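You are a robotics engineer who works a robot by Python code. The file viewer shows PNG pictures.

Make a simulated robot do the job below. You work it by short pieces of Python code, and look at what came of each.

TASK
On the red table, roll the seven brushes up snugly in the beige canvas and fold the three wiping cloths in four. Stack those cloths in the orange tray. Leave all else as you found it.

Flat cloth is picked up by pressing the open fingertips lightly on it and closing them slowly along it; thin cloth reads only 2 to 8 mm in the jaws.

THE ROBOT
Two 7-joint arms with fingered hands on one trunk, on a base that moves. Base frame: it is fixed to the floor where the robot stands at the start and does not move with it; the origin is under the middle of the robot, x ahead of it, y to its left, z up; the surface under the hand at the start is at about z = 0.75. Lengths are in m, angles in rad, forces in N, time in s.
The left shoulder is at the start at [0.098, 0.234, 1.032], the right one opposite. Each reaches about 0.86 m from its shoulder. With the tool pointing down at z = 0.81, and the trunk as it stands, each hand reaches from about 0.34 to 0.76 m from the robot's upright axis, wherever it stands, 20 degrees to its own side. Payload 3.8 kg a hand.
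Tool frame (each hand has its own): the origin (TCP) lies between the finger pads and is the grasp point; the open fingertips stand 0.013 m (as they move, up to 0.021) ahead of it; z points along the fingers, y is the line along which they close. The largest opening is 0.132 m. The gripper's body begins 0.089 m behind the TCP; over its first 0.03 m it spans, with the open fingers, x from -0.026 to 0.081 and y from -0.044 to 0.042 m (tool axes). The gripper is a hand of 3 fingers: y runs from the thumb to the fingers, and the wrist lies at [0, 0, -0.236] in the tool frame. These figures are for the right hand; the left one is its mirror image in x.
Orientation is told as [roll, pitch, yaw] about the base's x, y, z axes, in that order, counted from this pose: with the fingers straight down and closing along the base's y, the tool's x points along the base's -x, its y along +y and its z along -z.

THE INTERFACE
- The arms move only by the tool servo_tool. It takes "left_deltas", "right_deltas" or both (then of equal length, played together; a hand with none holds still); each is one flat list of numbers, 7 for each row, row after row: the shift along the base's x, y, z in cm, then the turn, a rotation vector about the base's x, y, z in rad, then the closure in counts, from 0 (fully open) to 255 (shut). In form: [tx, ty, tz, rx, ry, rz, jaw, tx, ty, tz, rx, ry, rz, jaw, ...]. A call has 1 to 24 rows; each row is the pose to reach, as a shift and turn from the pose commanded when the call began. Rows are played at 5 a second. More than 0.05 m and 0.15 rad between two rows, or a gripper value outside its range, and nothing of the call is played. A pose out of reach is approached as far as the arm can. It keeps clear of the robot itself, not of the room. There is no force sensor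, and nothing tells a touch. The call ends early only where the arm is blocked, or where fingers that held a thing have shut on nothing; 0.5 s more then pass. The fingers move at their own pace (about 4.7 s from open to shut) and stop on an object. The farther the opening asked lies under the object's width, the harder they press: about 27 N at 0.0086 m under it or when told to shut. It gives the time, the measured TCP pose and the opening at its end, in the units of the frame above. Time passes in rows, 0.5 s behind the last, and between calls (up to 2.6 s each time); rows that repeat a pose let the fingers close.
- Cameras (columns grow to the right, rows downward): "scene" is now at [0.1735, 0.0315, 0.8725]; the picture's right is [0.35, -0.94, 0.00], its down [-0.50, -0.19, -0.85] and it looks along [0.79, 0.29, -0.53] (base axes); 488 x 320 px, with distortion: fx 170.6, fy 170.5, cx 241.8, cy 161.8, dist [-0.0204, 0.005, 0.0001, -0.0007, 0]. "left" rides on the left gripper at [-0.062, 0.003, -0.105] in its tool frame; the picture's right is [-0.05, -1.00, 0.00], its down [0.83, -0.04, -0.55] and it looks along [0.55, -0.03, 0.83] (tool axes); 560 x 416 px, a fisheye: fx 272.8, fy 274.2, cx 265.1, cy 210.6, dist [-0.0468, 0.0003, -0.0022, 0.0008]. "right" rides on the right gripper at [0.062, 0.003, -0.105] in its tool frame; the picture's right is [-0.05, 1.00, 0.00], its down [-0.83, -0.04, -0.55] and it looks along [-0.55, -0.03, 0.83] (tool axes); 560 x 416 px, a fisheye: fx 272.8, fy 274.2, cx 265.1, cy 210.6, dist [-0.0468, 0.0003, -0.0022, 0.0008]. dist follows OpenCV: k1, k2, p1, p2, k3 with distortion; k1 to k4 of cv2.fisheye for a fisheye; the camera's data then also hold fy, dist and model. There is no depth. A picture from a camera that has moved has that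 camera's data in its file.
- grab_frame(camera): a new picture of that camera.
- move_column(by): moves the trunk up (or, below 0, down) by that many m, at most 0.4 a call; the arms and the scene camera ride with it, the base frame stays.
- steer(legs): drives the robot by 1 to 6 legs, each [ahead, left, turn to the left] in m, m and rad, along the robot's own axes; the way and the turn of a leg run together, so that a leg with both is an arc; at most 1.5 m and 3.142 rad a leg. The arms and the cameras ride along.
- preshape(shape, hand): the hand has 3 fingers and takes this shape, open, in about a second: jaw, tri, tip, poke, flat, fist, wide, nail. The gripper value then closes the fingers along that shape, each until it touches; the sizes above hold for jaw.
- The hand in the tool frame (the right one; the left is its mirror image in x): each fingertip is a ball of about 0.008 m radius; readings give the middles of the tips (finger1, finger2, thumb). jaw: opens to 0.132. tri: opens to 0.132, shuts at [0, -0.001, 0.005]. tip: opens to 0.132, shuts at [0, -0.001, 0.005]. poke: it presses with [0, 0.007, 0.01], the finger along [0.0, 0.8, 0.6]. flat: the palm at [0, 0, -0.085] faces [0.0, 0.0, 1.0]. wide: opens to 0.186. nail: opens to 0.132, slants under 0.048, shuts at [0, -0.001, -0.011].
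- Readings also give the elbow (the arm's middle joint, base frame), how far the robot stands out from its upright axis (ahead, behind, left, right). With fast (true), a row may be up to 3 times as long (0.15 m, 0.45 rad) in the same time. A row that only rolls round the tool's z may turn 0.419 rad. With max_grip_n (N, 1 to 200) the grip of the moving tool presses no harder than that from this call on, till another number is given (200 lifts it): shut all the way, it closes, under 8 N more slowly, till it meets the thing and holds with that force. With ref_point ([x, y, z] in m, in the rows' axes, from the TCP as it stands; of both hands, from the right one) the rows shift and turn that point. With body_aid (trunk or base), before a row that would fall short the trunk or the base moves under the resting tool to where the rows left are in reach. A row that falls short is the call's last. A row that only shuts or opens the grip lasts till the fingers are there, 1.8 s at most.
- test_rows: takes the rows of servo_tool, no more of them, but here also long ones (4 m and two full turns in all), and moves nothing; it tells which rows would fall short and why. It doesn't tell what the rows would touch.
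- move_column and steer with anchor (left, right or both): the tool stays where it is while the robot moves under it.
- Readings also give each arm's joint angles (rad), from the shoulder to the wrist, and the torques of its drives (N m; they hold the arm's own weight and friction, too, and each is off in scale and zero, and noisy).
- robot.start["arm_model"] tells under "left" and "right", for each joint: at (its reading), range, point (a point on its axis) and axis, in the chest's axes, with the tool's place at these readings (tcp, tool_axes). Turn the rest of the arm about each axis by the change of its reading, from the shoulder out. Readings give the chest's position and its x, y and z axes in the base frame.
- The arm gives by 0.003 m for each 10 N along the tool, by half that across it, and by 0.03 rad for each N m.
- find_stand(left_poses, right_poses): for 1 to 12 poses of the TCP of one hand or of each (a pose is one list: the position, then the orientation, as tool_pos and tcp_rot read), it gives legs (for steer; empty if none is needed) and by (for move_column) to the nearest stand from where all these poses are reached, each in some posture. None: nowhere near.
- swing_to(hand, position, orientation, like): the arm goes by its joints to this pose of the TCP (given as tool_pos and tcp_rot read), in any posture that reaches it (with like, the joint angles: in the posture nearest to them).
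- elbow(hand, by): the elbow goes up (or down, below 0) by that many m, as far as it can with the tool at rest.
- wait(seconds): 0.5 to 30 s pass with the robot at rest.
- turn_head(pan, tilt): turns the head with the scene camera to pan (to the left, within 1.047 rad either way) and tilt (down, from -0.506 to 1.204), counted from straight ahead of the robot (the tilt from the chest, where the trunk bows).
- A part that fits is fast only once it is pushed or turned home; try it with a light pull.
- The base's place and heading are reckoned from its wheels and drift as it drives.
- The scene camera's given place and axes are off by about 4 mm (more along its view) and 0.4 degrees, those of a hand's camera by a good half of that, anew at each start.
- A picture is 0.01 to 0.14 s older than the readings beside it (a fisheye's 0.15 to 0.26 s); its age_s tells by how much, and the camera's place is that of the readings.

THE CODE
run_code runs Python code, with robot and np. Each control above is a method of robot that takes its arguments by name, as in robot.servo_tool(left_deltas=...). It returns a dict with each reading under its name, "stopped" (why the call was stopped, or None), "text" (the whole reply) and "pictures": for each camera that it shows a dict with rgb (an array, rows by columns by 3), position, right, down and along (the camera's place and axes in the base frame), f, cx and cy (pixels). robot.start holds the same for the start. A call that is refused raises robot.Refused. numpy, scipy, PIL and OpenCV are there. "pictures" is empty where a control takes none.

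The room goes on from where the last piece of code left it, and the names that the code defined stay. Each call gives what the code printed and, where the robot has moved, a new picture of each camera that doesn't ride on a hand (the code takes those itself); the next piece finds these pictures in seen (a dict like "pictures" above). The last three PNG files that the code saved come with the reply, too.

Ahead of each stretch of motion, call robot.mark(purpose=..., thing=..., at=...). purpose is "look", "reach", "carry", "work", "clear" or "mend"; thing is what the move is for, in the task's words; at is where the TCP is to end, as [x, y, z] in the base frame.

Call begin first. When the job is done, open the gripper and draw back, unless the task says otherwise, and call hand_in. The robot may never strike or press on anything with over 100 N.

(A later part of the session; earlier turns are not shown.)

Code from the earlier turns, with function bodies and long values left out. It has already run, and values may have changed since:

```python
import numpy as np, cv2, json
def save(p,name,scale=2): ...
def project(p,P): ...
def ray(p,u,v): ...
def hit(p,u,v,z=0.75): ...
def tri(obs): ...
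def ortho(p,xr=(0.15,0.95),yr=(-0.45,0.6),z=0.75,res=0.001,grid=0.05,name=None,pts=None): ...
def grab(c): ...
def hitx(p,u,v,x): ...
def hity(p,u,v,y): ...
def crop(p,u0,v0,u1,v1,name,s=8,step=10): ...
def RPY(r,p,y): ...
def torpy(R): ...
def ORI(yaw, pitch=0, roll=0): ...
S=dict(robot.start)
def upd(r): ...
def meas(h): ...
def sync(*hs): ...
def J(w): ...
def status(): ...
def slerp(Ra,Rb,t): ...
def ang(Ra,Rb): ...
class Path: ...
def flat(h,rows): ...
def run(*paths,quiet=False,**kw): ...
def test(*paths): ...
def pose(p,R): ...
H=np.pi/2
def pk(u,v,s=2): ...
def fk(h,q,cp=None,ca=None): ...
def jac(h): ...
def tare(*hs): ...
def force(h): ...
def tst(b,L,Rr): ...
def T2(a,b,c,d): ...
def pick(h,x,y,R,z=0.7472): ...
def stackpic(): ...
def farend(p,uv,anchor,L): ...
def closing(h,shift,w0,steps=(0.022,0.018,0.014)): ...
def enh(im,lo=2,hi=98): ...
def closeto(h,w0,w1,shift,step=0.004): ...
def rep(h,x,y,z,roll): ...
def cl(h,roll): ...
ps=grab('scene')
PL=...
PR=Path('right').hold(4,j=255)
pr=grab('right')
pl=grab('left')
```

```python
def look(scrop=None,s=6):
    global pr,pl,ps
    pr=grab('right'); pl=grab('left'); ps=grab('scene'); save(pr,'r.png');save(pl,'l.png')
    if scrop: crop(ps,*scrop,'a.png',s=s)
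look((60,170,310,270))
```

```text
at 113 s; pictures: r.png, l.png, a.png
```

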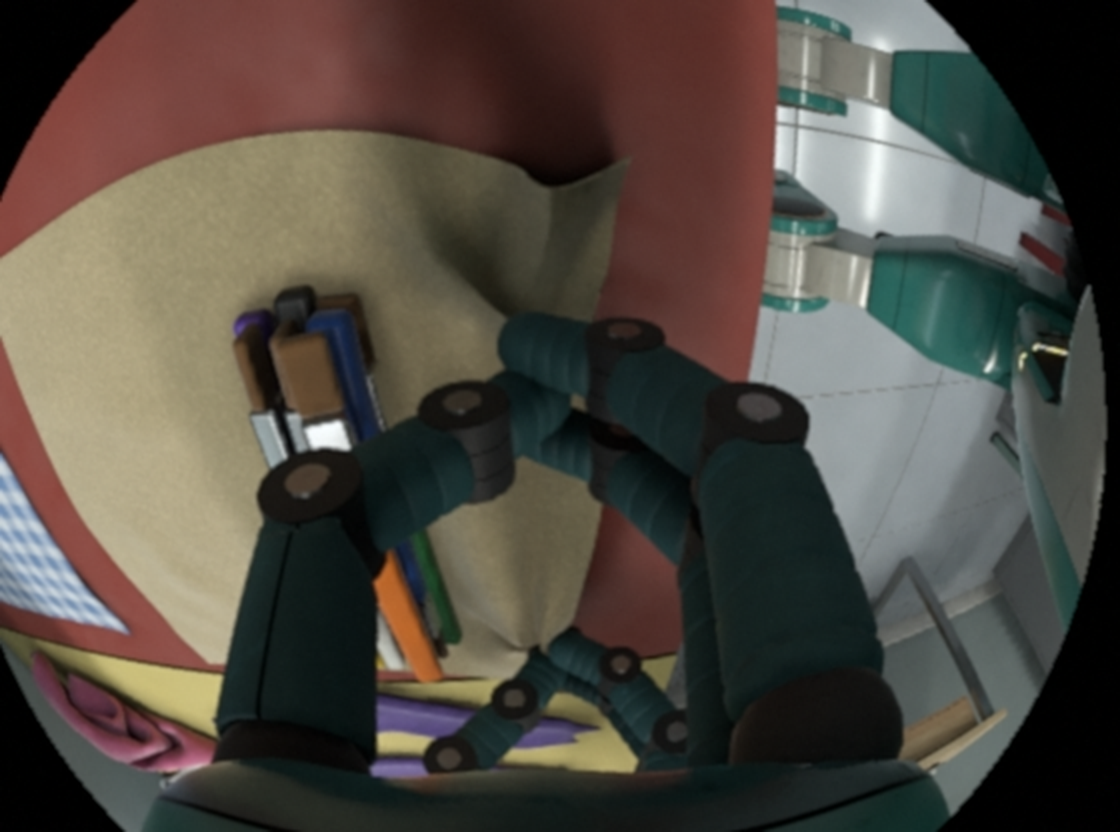

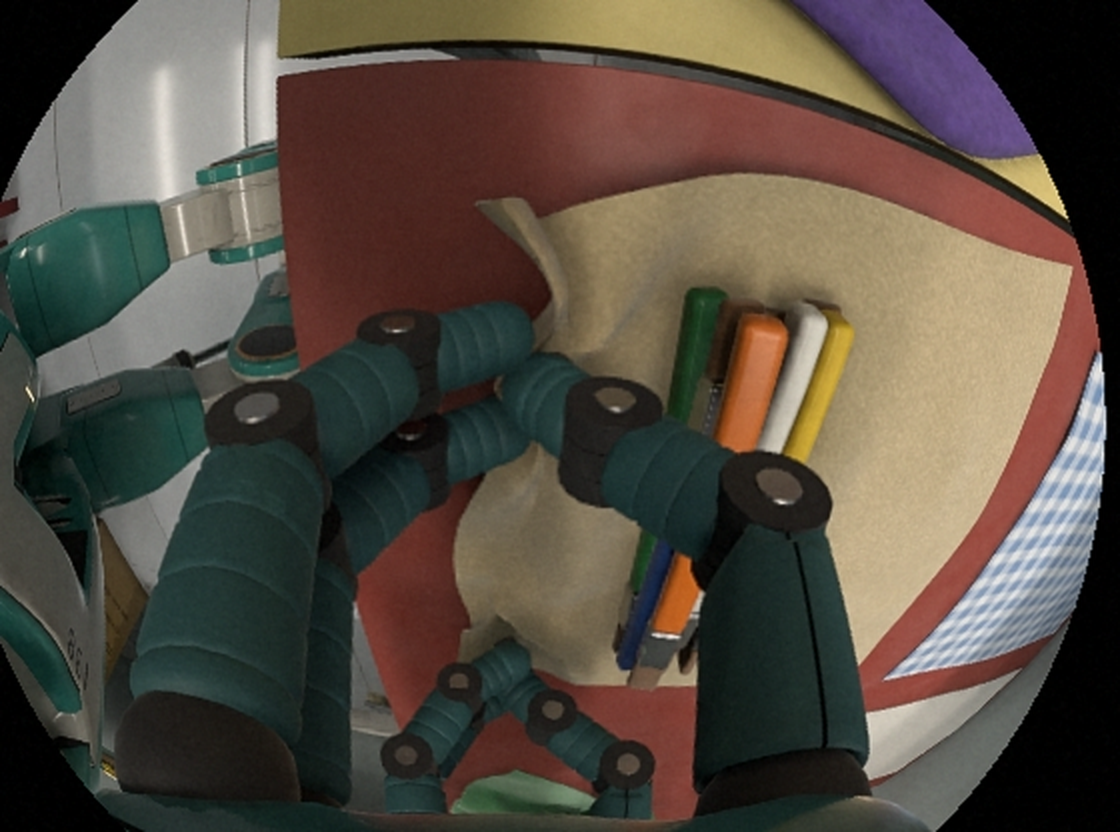

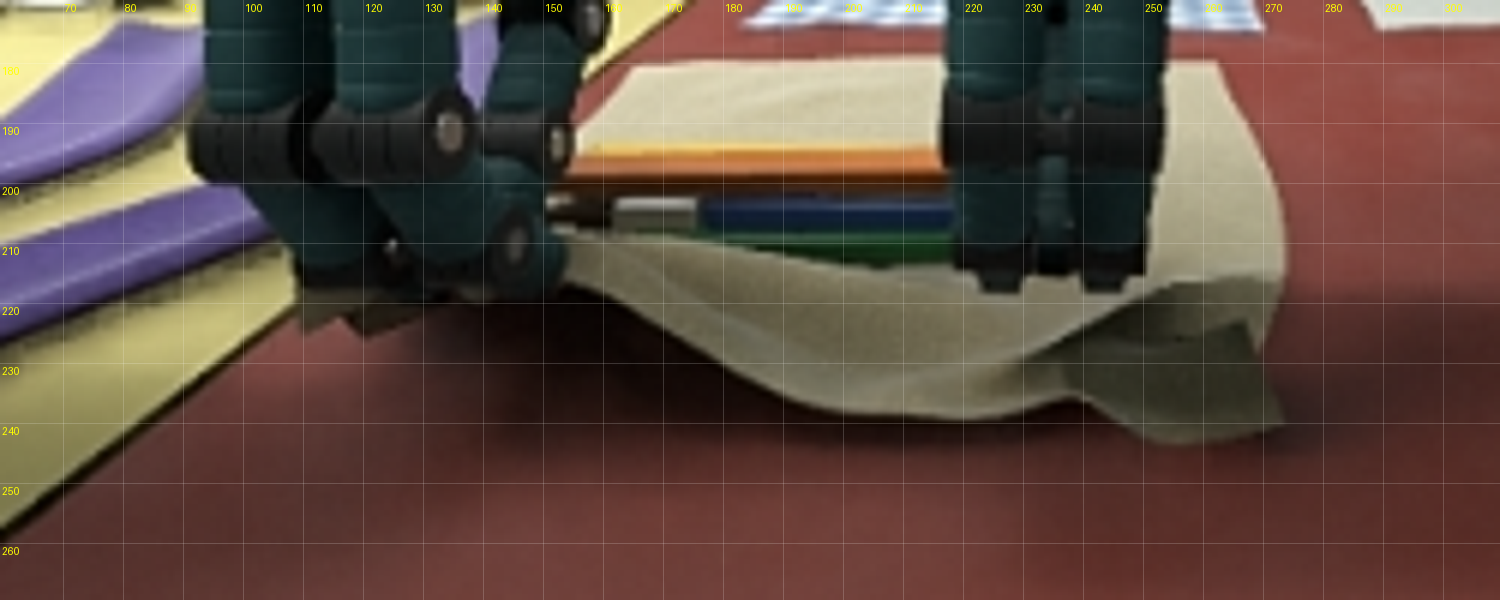

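```python
def curve3d(pa,ptsa,pb,curveb):
    cb=np.array(curveb,float); t=np.linspace(0,len(cb)-1,200); cb=np.stack([np.interp(t,np.arange(len(cb)),cb[:,k]) for k in (0,1)],1)
    out=[]
    for u,v in ptsa:
        best=min((tri([(pa,u,v),(pb,a,b)]) for a,b in cb),key=lambda r:r[1][0]); out.append(best[0]); print((u,v),best[0].round(4),round(best[1][0],4))
    return out
curve3d(ps,[(160,219),(180,230),(200,238),(220,239),(238,236),(255,243),(273,240)],pr,[pk(*q) for q in [(629,158),(618,200),(610,250),(600,320),(601,420),(600,510),(590,560),(580,605),(570,630)]]);
```

```text
(160, 219) [0.2838 0.3228 0.7749] 0.0001
(180, 230) [0.2762 0.2946 0.7637] 0.0001
(200, 238) [0.2731 0.2687 0.7542] 0.0001
(220, 239) [0.2733 0.2432 0.7528] 0.0001
(238, 236) [0.2744 0.22   0.7564] 0.0
(255, 243) [0.27   0.1984 0.7494] 0.0001
(273, 240) [0.2674 0.1761 0.7559] 0.0
at 113 s; pictures: none, as the robot has not moved
```

```python
robot.mark(purpose="mend",thing="beige canvas",at=[0.291,0.222,0.761])
PR=Path('right').to([0.283,0.222,0.785],ORI(H,0.025,0.03),j=J(0.051),n=9,jnow=True).to([0.283,0.222,0.770],n=2).to([0.283,0.222,0.7607],n=3)
PR.to(d=[0.008,0,0],R=ORI(H,0.05,0.03),j=J(0.015),n=9)
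run(PR,max_grip_n=20); print(S['right_fingertips'])
look(); crop(pl,190,290,320,385,'a.png',s=9)
```

```text
left pos [0.2917 0.3507 0.7829] err [0.  0.  0.1] z [-0.04 -0.03 -1.  ] y [-1.    0.    0.04] w 0.0029 q [ 1.94  1.21 -1.36  2.27 -1.51  1.42  1.5 ] elb [0.2531, 0.65, 1.0571]
right pos [0.291  0.2222 0.7614] err [0.  0.2 0.7] z [-0.05  0.03 -1.  ] y [-1.    0.    0.05] w 0.0106 q [ 2.02  0.73 -1.42  2.01 -1.57  1.42  1.72] elb [0.3191, -0.082, 1.0331]
t 117.8 base [-0.0994, 0.2149, 0.002] chest [-0.0467, 0.2151, 1.0278] stopped None
[[0.0121, 0.0075, 0.002], [-0.012, 0.0078, 0.0026], [0.0001, -0.0062, 0.0002]]
at 118 s; pictures: scene, r.png, l.png, a.png
```

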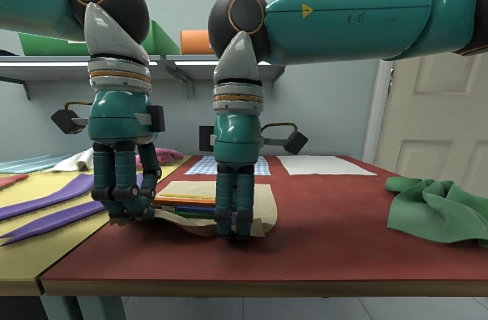

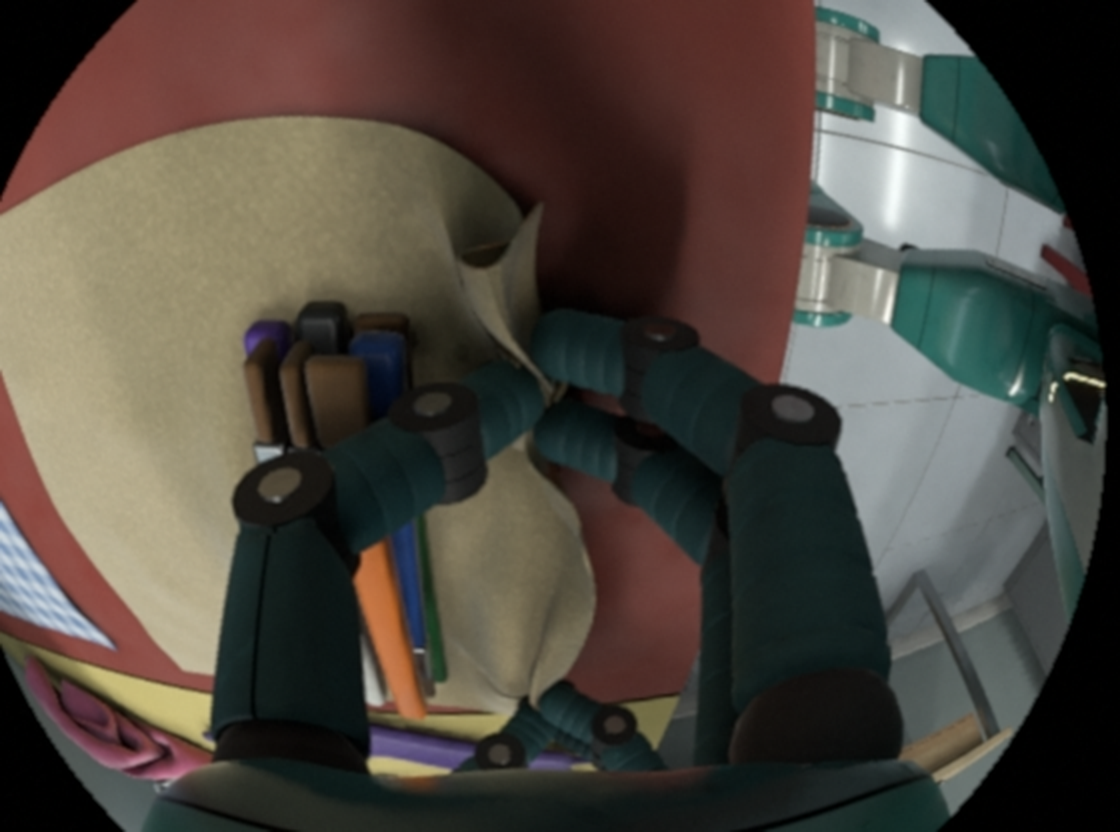

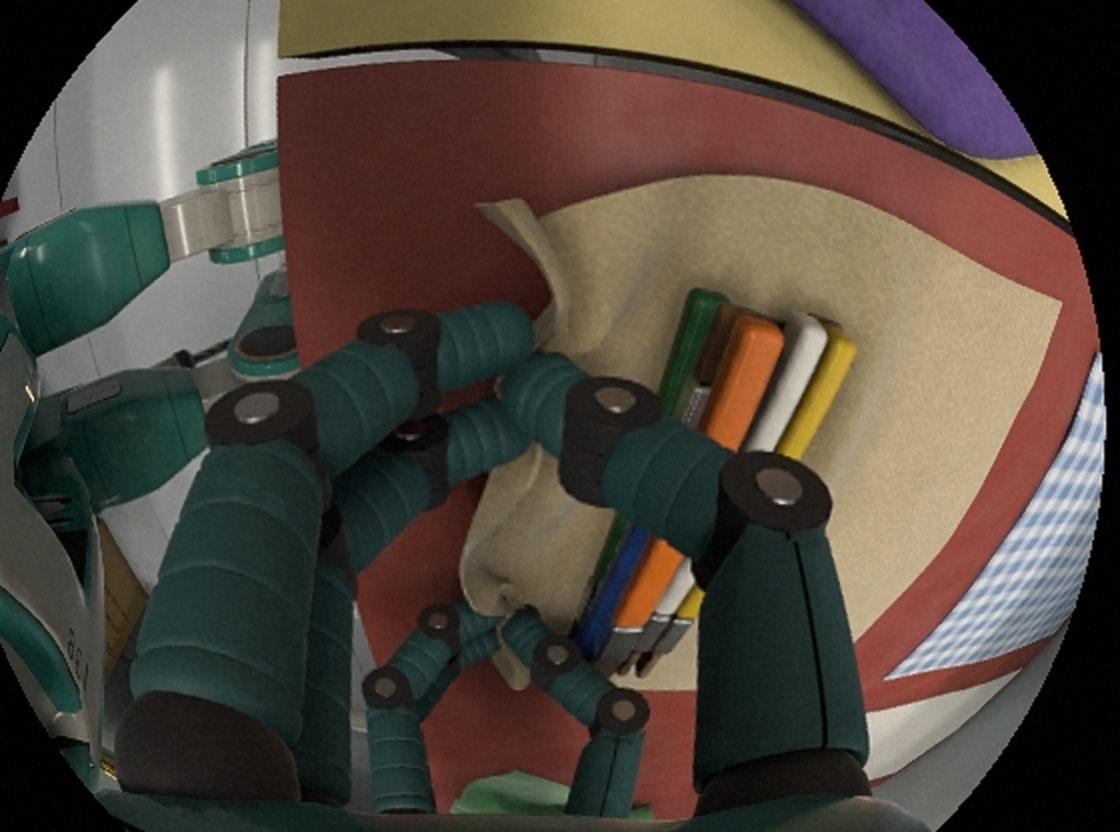

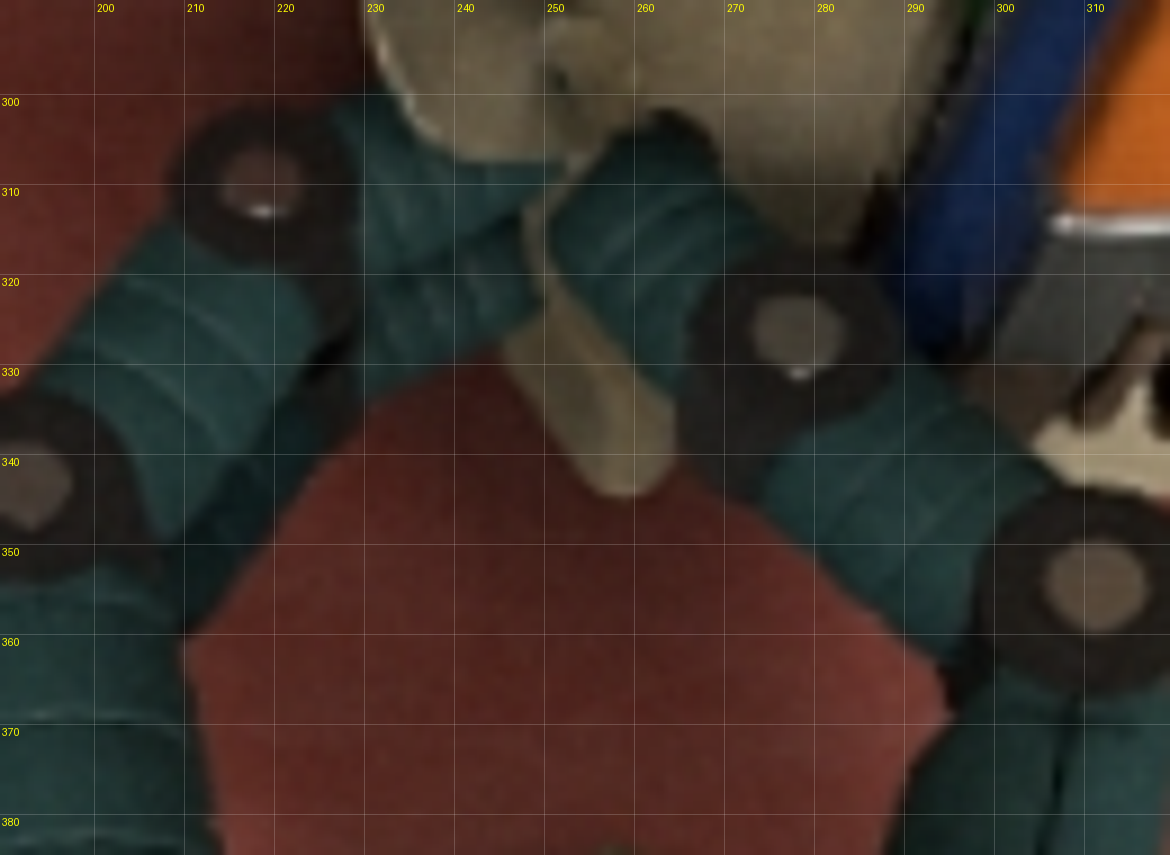

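```python
run(Path('right').hold(3,j=255),max_grip_n=20,quiet=True); print(S['right_fingertips'],S['right_width'])
robot.mark(purpose="work",thing="beige canvas",at=[0.31,0.222,0.795])
run(Path('left').hold(2).to([0.312,0.35,0.797],ORI(H,0.25,-0.03),n=5),Path('right').to([0.308,0.222,0.795],ORI(H,0.25,0.03),n=7,via=[[0.293,0.222,0.785]])); print(S['left_fingertips'],S['right_fingertips'])
look((60,160,310,260))
```

```text
[[0.0115, 0.0069, 0.0027], [-0.0117, 0.007, 0.0028], [-0.0001, -0.0048, 0.0012]] 0.0056
left pos [0.3115 0.3496 0.797 ] err [-0.5 -0.4  0. ] z [-0.25 -0.03 -0.97] y [-0.97  0.01  0.25] w 0.0029 q [ 1.95  1.15 -1.34  2.02 -1.28  1.51  1.28] elb [0.2639, 0.6361, 1.0529]
right pos [0.3076 0.2219 0.7955] err [-0.4 -0.1  0.5] z [-0.25  0.03 -0.97] y [-0.97 -0.01  0.25] w 0.0054 q [ 2.03  0.73 -1.34  1.8  -1.31  1.51  1.5 ] elb [0.3189, -0.0811, 1.0372]
t 121.2 base [-0.0994, 0.2149, 0.002] chest [-0.0467, 0.2152, 1.0278] stopped None
[[-0.0121, 0.0056, 0.0035], [0.0117, 0.005, 0.0029], [-0.0003, -0.0045, 0.0009]] [[0.0115, 0.0069, 0.0027], [-0.0117, 0.007, 0.0028], [-0.0001, -0.0048, 0.0012]]
at 121 s; pictures: scene, r.png, l.png, a.png
```

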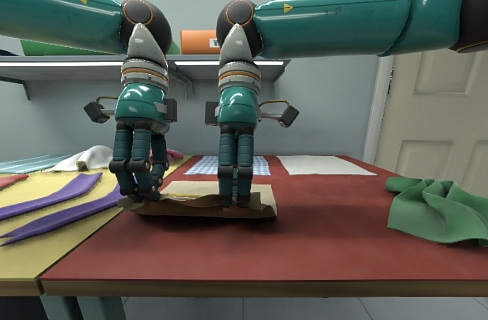

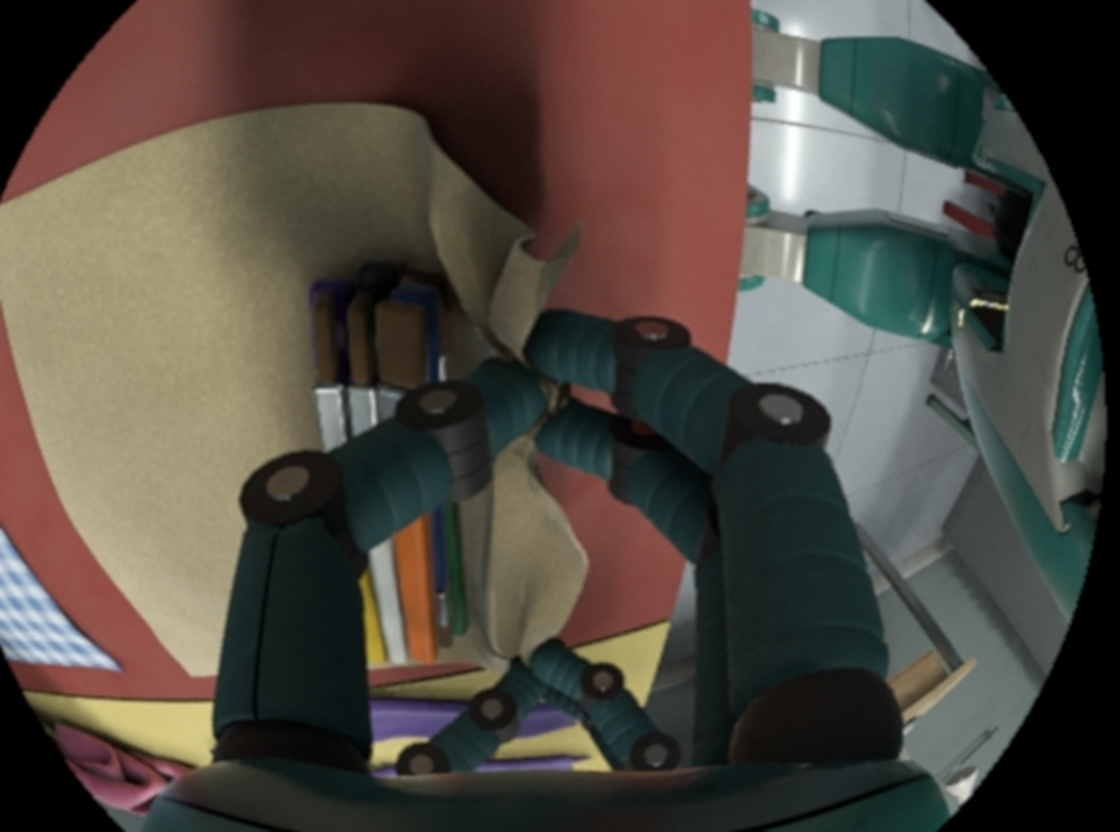

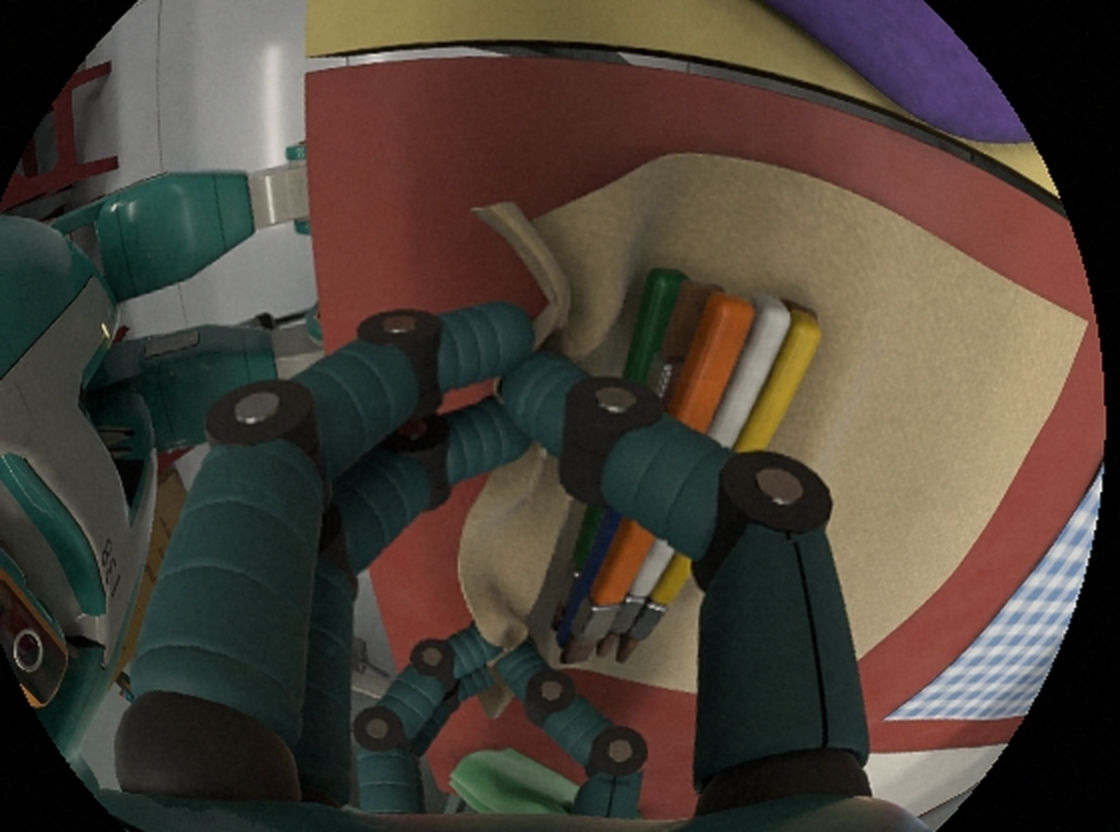

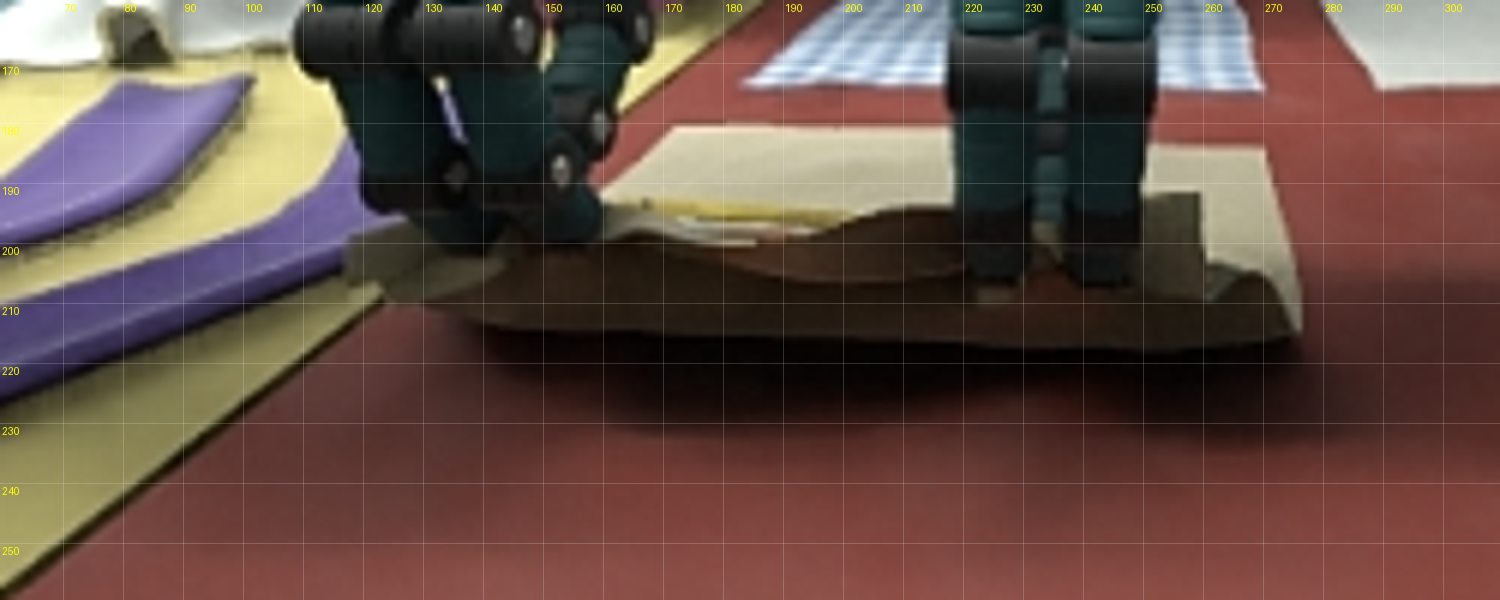

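```python
robot.mark(purpose="work",thing="beige canvas",at=[0.347,0.222,0.794])
run(Path('left').to([0.355,0.35,0.794],ORI(H,0.7,-0.03),n=6,via=[[0.335,0.35,0.799]]),Path('right').to([0.347,0.222,0.794],ORI(H,0.7,0.03),n=6,via=[[0.328,0.222,0.798]]))
look((90,150,300,250))
```

```text
left pos [0.3546 0.3495 0.7942] err [-0.4 -0.5  0.2] z [-0.64 -0.02 -0.76] y [-0.76  0.02  0.64] w 0.0029 q [ 1.91  0.88 -1.37  1.36 -1.01  1.85  0.93] elb [0.301, 0.5682, 1.0151]
right pos [0.3465 0.2216 0.7941] err [-0.5 -0.4  0.1] z [-0.64  0.02 -0.77] y [-0.77 -0.02  0.64] w 0.0052 q [ 1.96  0.53 -1.31  1.14 -1.02  1.82  1.09] elb [0.323, -0.0248, 0.9979]
t 123.0 base [-0.0994, 0.2149, 0.002] chest [-0.047, 0.2152, 1.0278] stopped None
at 123 s; pictures: scene, r.png, l.png, a.png
```

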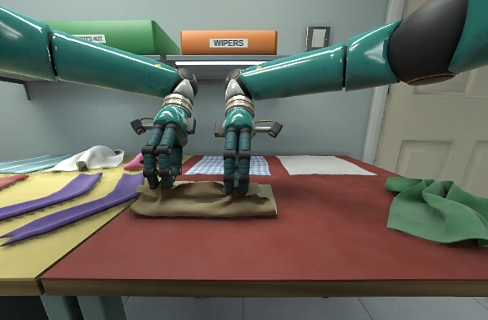

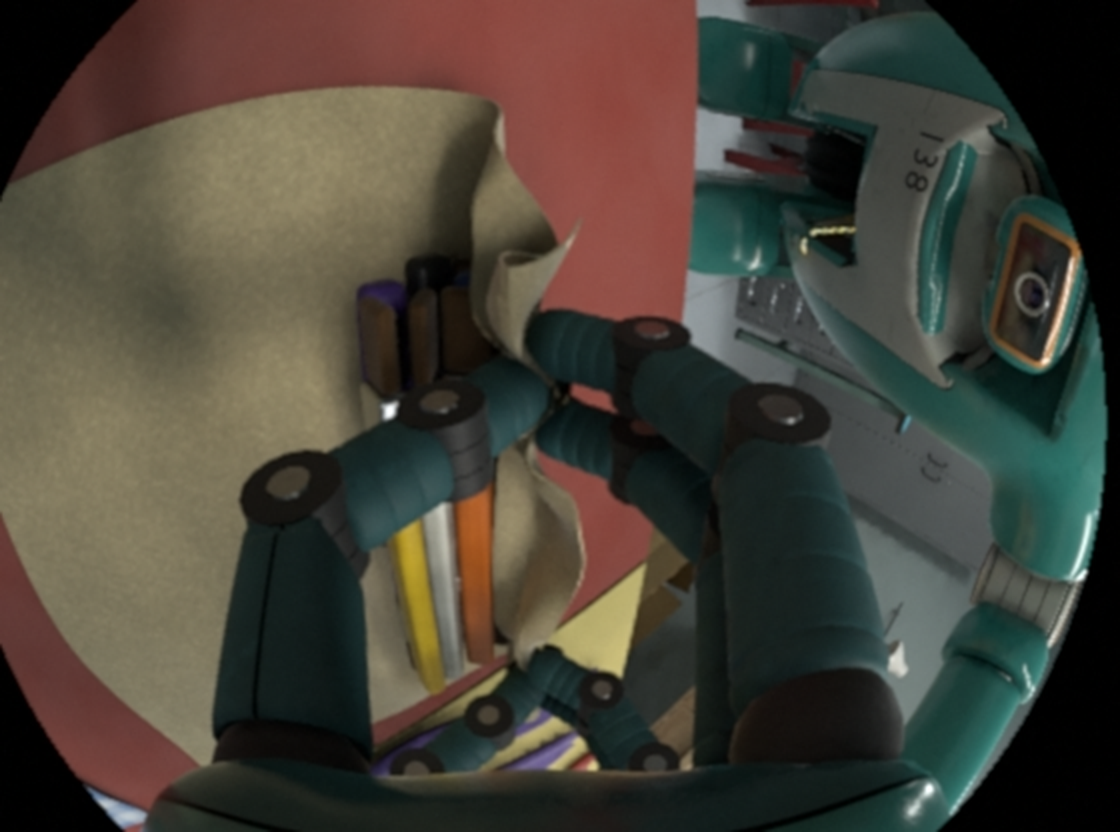

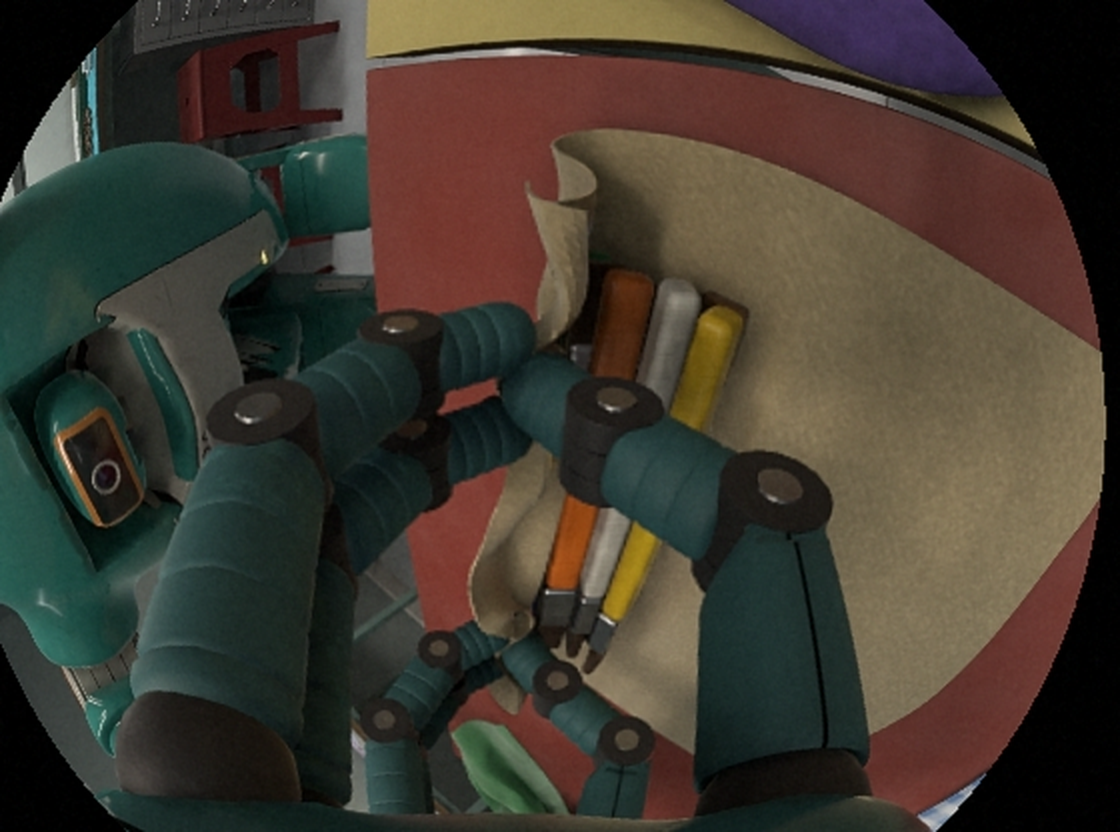

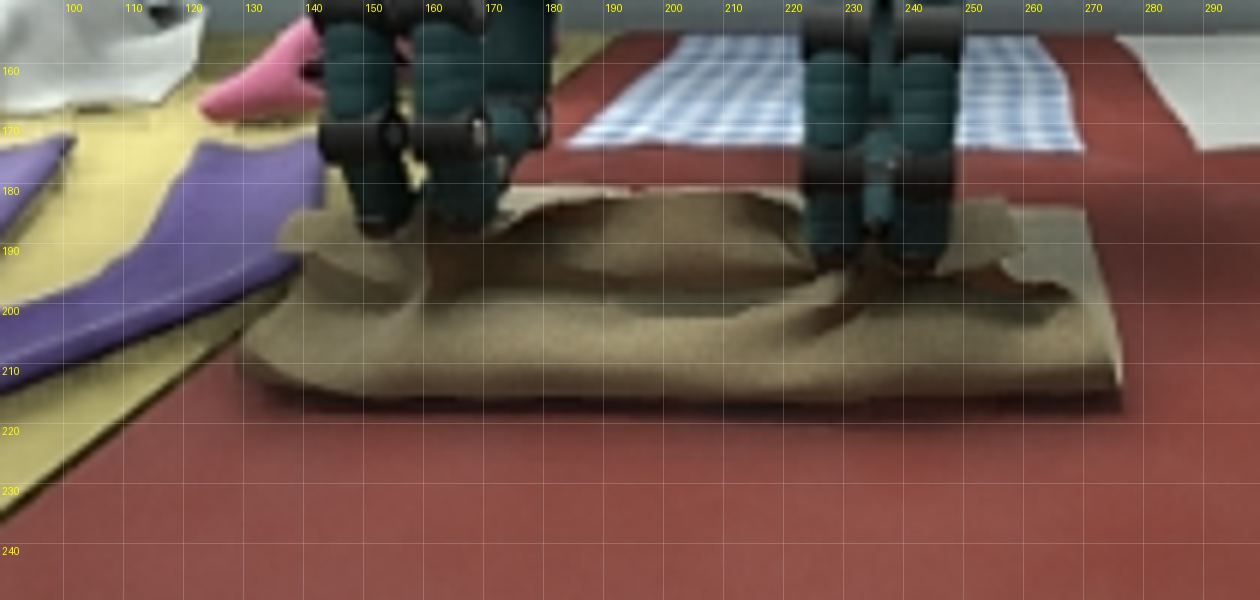

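```python
ortho(pl,xr=(0.28,0.52),yr=(0.13,0.44),z=0.770,res=0.0003,grid=0.01,name='a.png')
ortho(pr,xr=(0.28,0.52),yr=(0.13,0.44),z=0.772,res=0.0003,grid=0.01,name='b.png')
print(tri([(pl,*pk(722,315)),(pr,*pk(436,688))]),tri([(pl,*pk(630,277)),(pr,*pk(481,660))]),tri([(pl,*pk(592,668)),(pr,*pk(376,302))]))
```

```text
(array([0.3814317 , 0.36853798, 0.76180253]), [0.0017455736250656685, 0.0017455736250655304]) (array([0.356314  , 0.37002273, 0.76137325]), [0.001329010540573736, 0.0013290105405735523]) (array([0.36726885, 0.20131521, 0.76322665]), [0.0010374085565773687, 0.0010374085565773425])
at 123 s; pictures: a.png, b.png
```

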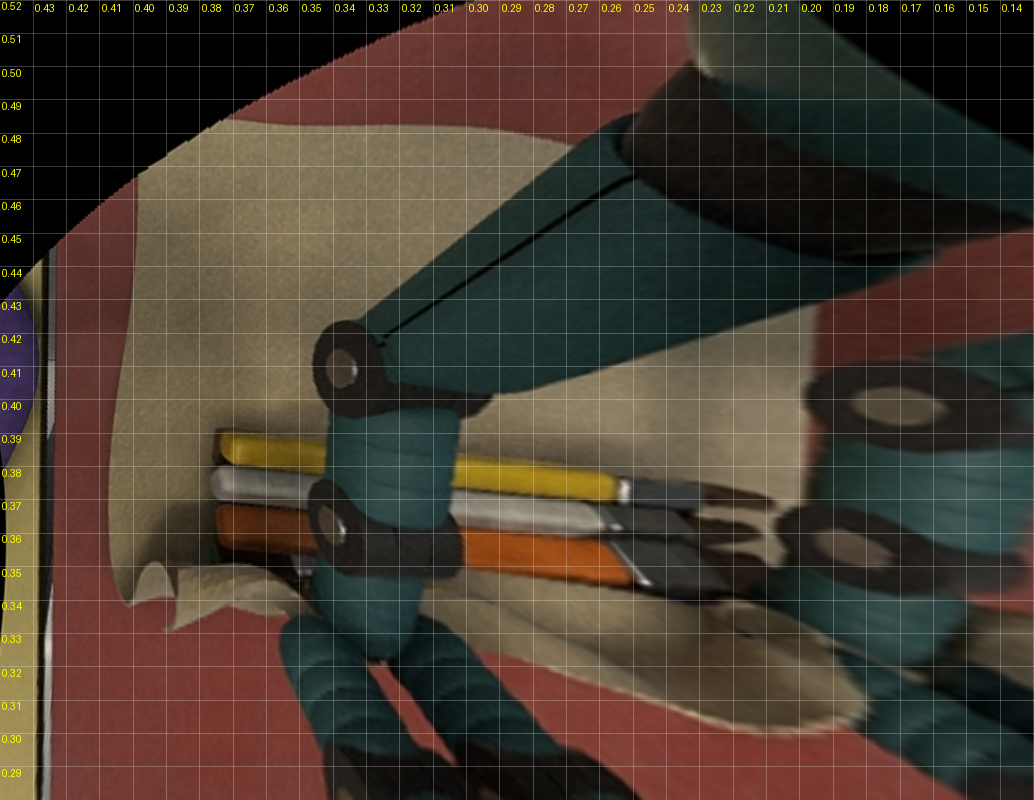

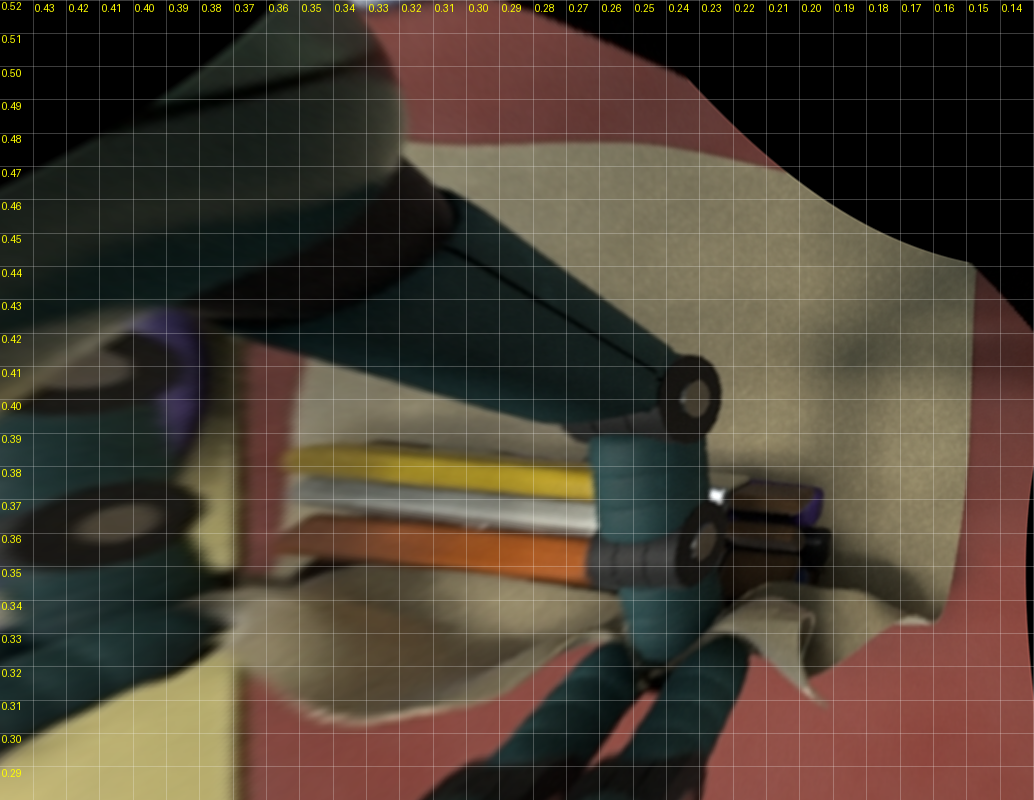

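```python
robot.mark(purpose="work",thing="beige canvas",at=[0.378,0.222,0.782])
run(Path('left').to([0.386,0.35,0.781],ORI(H,0.7,-0.03),n=6,via=[[0.37,0.35,0.786]]),Path('right').to([0.378,0.222,0.783],ORI(H,0.7,0.03),n=6,via=[[0.362,0.222,0.788]]))
look((90,150,300,250))
```

```text
left pos [0.3857 0.3498 0.781 ] err [-0.3 -0.2  0. ] z [-0.64 -0.02 -0.77] y [-0.77  0.02  0.64] w 0.0029 q [ 1.96  0.8  -1.47  1.17 -1.    1.86  0.8 ] elb [0.3111, 0.5411, 1.018]
right pos [0.3777 0.2217 0.7831] err [-0.3 -0.3  0.1] z [-0.64  0.02 -0.77] y [-0.77 -0.02  0.64] w 0.0052 q [ 1.98  0.44 -1.33  0.92 -1.06  1.88  0.96] elb [0.3218, 0.003, 0.995]
t 124.7 base [-0.0994, 0.2149, 0.002] chest [-0.0468, 0.2151, 1.0277] stopped None
at 125 s; pictures: scene, r.png, l.png, a.png
```

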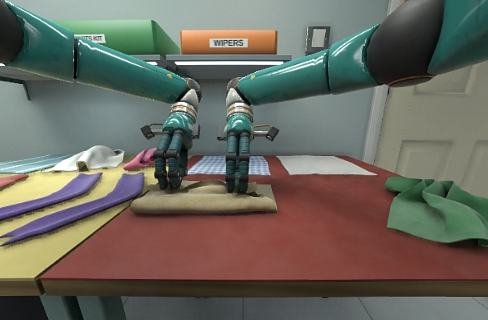

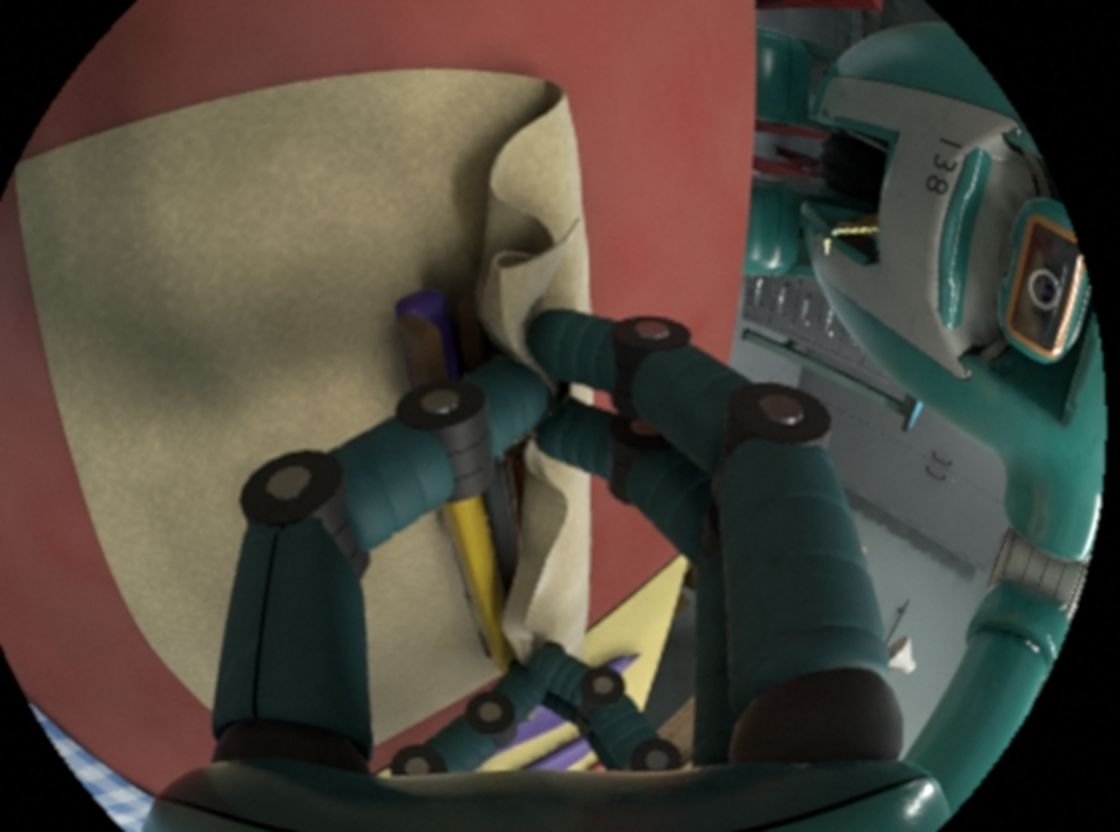

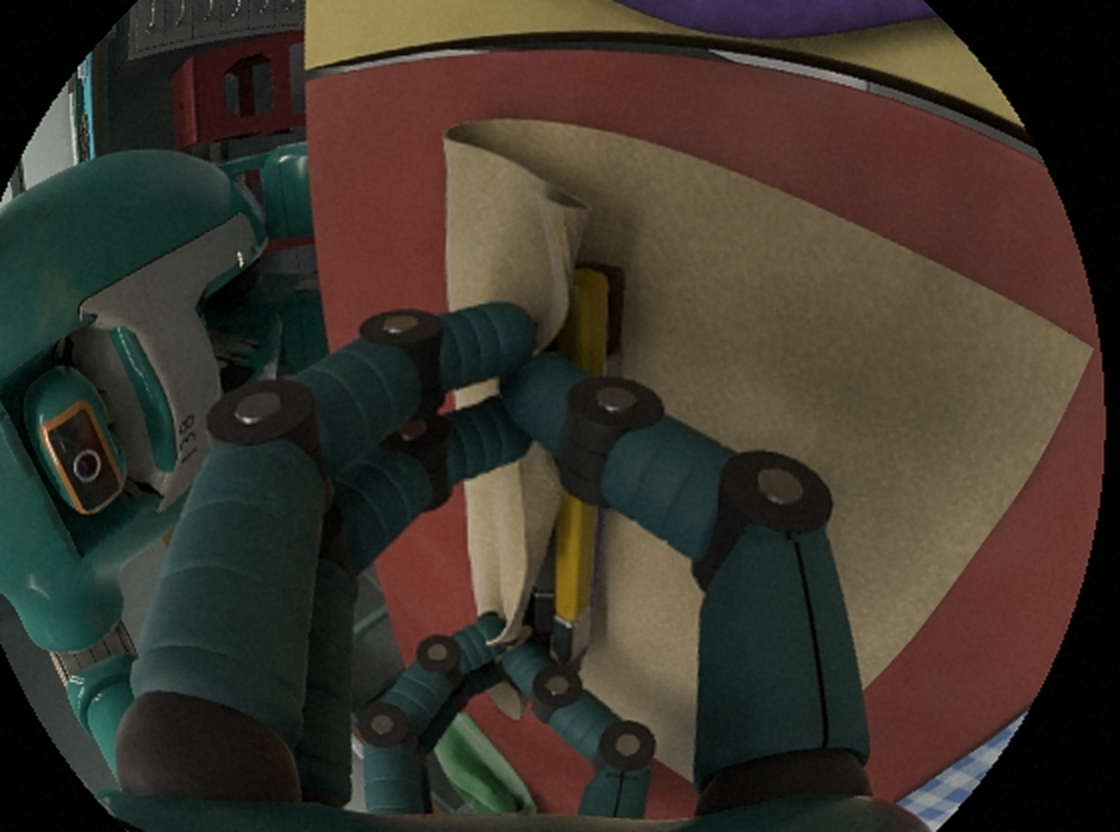

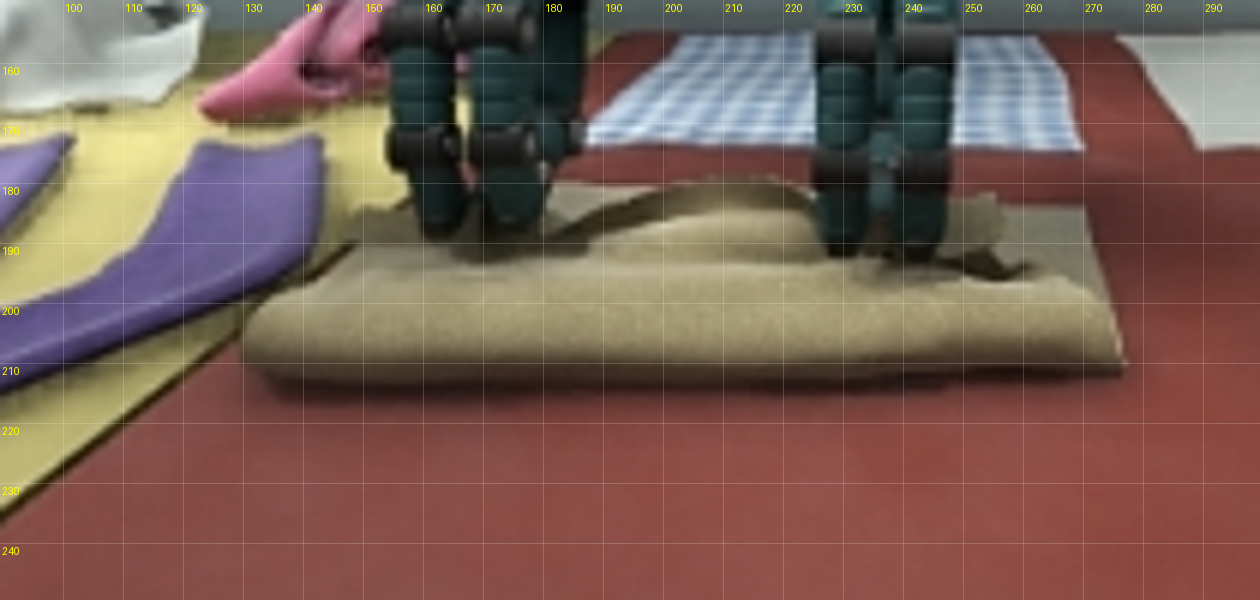

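```python
robot.mark(purpose="work",thing="beige canvas",at=[0.403,0.222,0.777])
run(Path('left').to([0.408,0.35,0.775],ORI(H,0.7,-0.03),n=5,via=[[0.402,0.35,0.781]]),Path('right').to([0.403,0.222,0.777],ORI(H,0.68,0.03),n=5,via=[[0.396,0.222,0.783]]))
look((90,150,300,250))
```

```text
left pos [0.4075 0.3501 0.7753] err [-0.5  0.1  0.3] z [-0.64 -0.02 -0.77] y [-0.77  0.02  0.64] w 0.0029 q [ 2.    0.73 -1.56  1.   -0.97  1.87  0.69] elb [0.3169, 0.5158, 1.0211]
right pos [0.4023 0.2219 0.7774] err [-0.7 -0.1  0.4] z [-0.63  0.02 -0.78] y [-0.78 -0.02  0.63] w 0.0013 q [ 2.    0.36 -1.35  0.7  -1.1   1.92  0.82] elb [0.319, 0.032, 0.996]
t 126.7 base [-0.0994, 0.2149, 0.002] chest [-0.0469, 0.215, 1.0282] stopped None
at 127 s; pictures: scene, r.png, l.png, a.png
```

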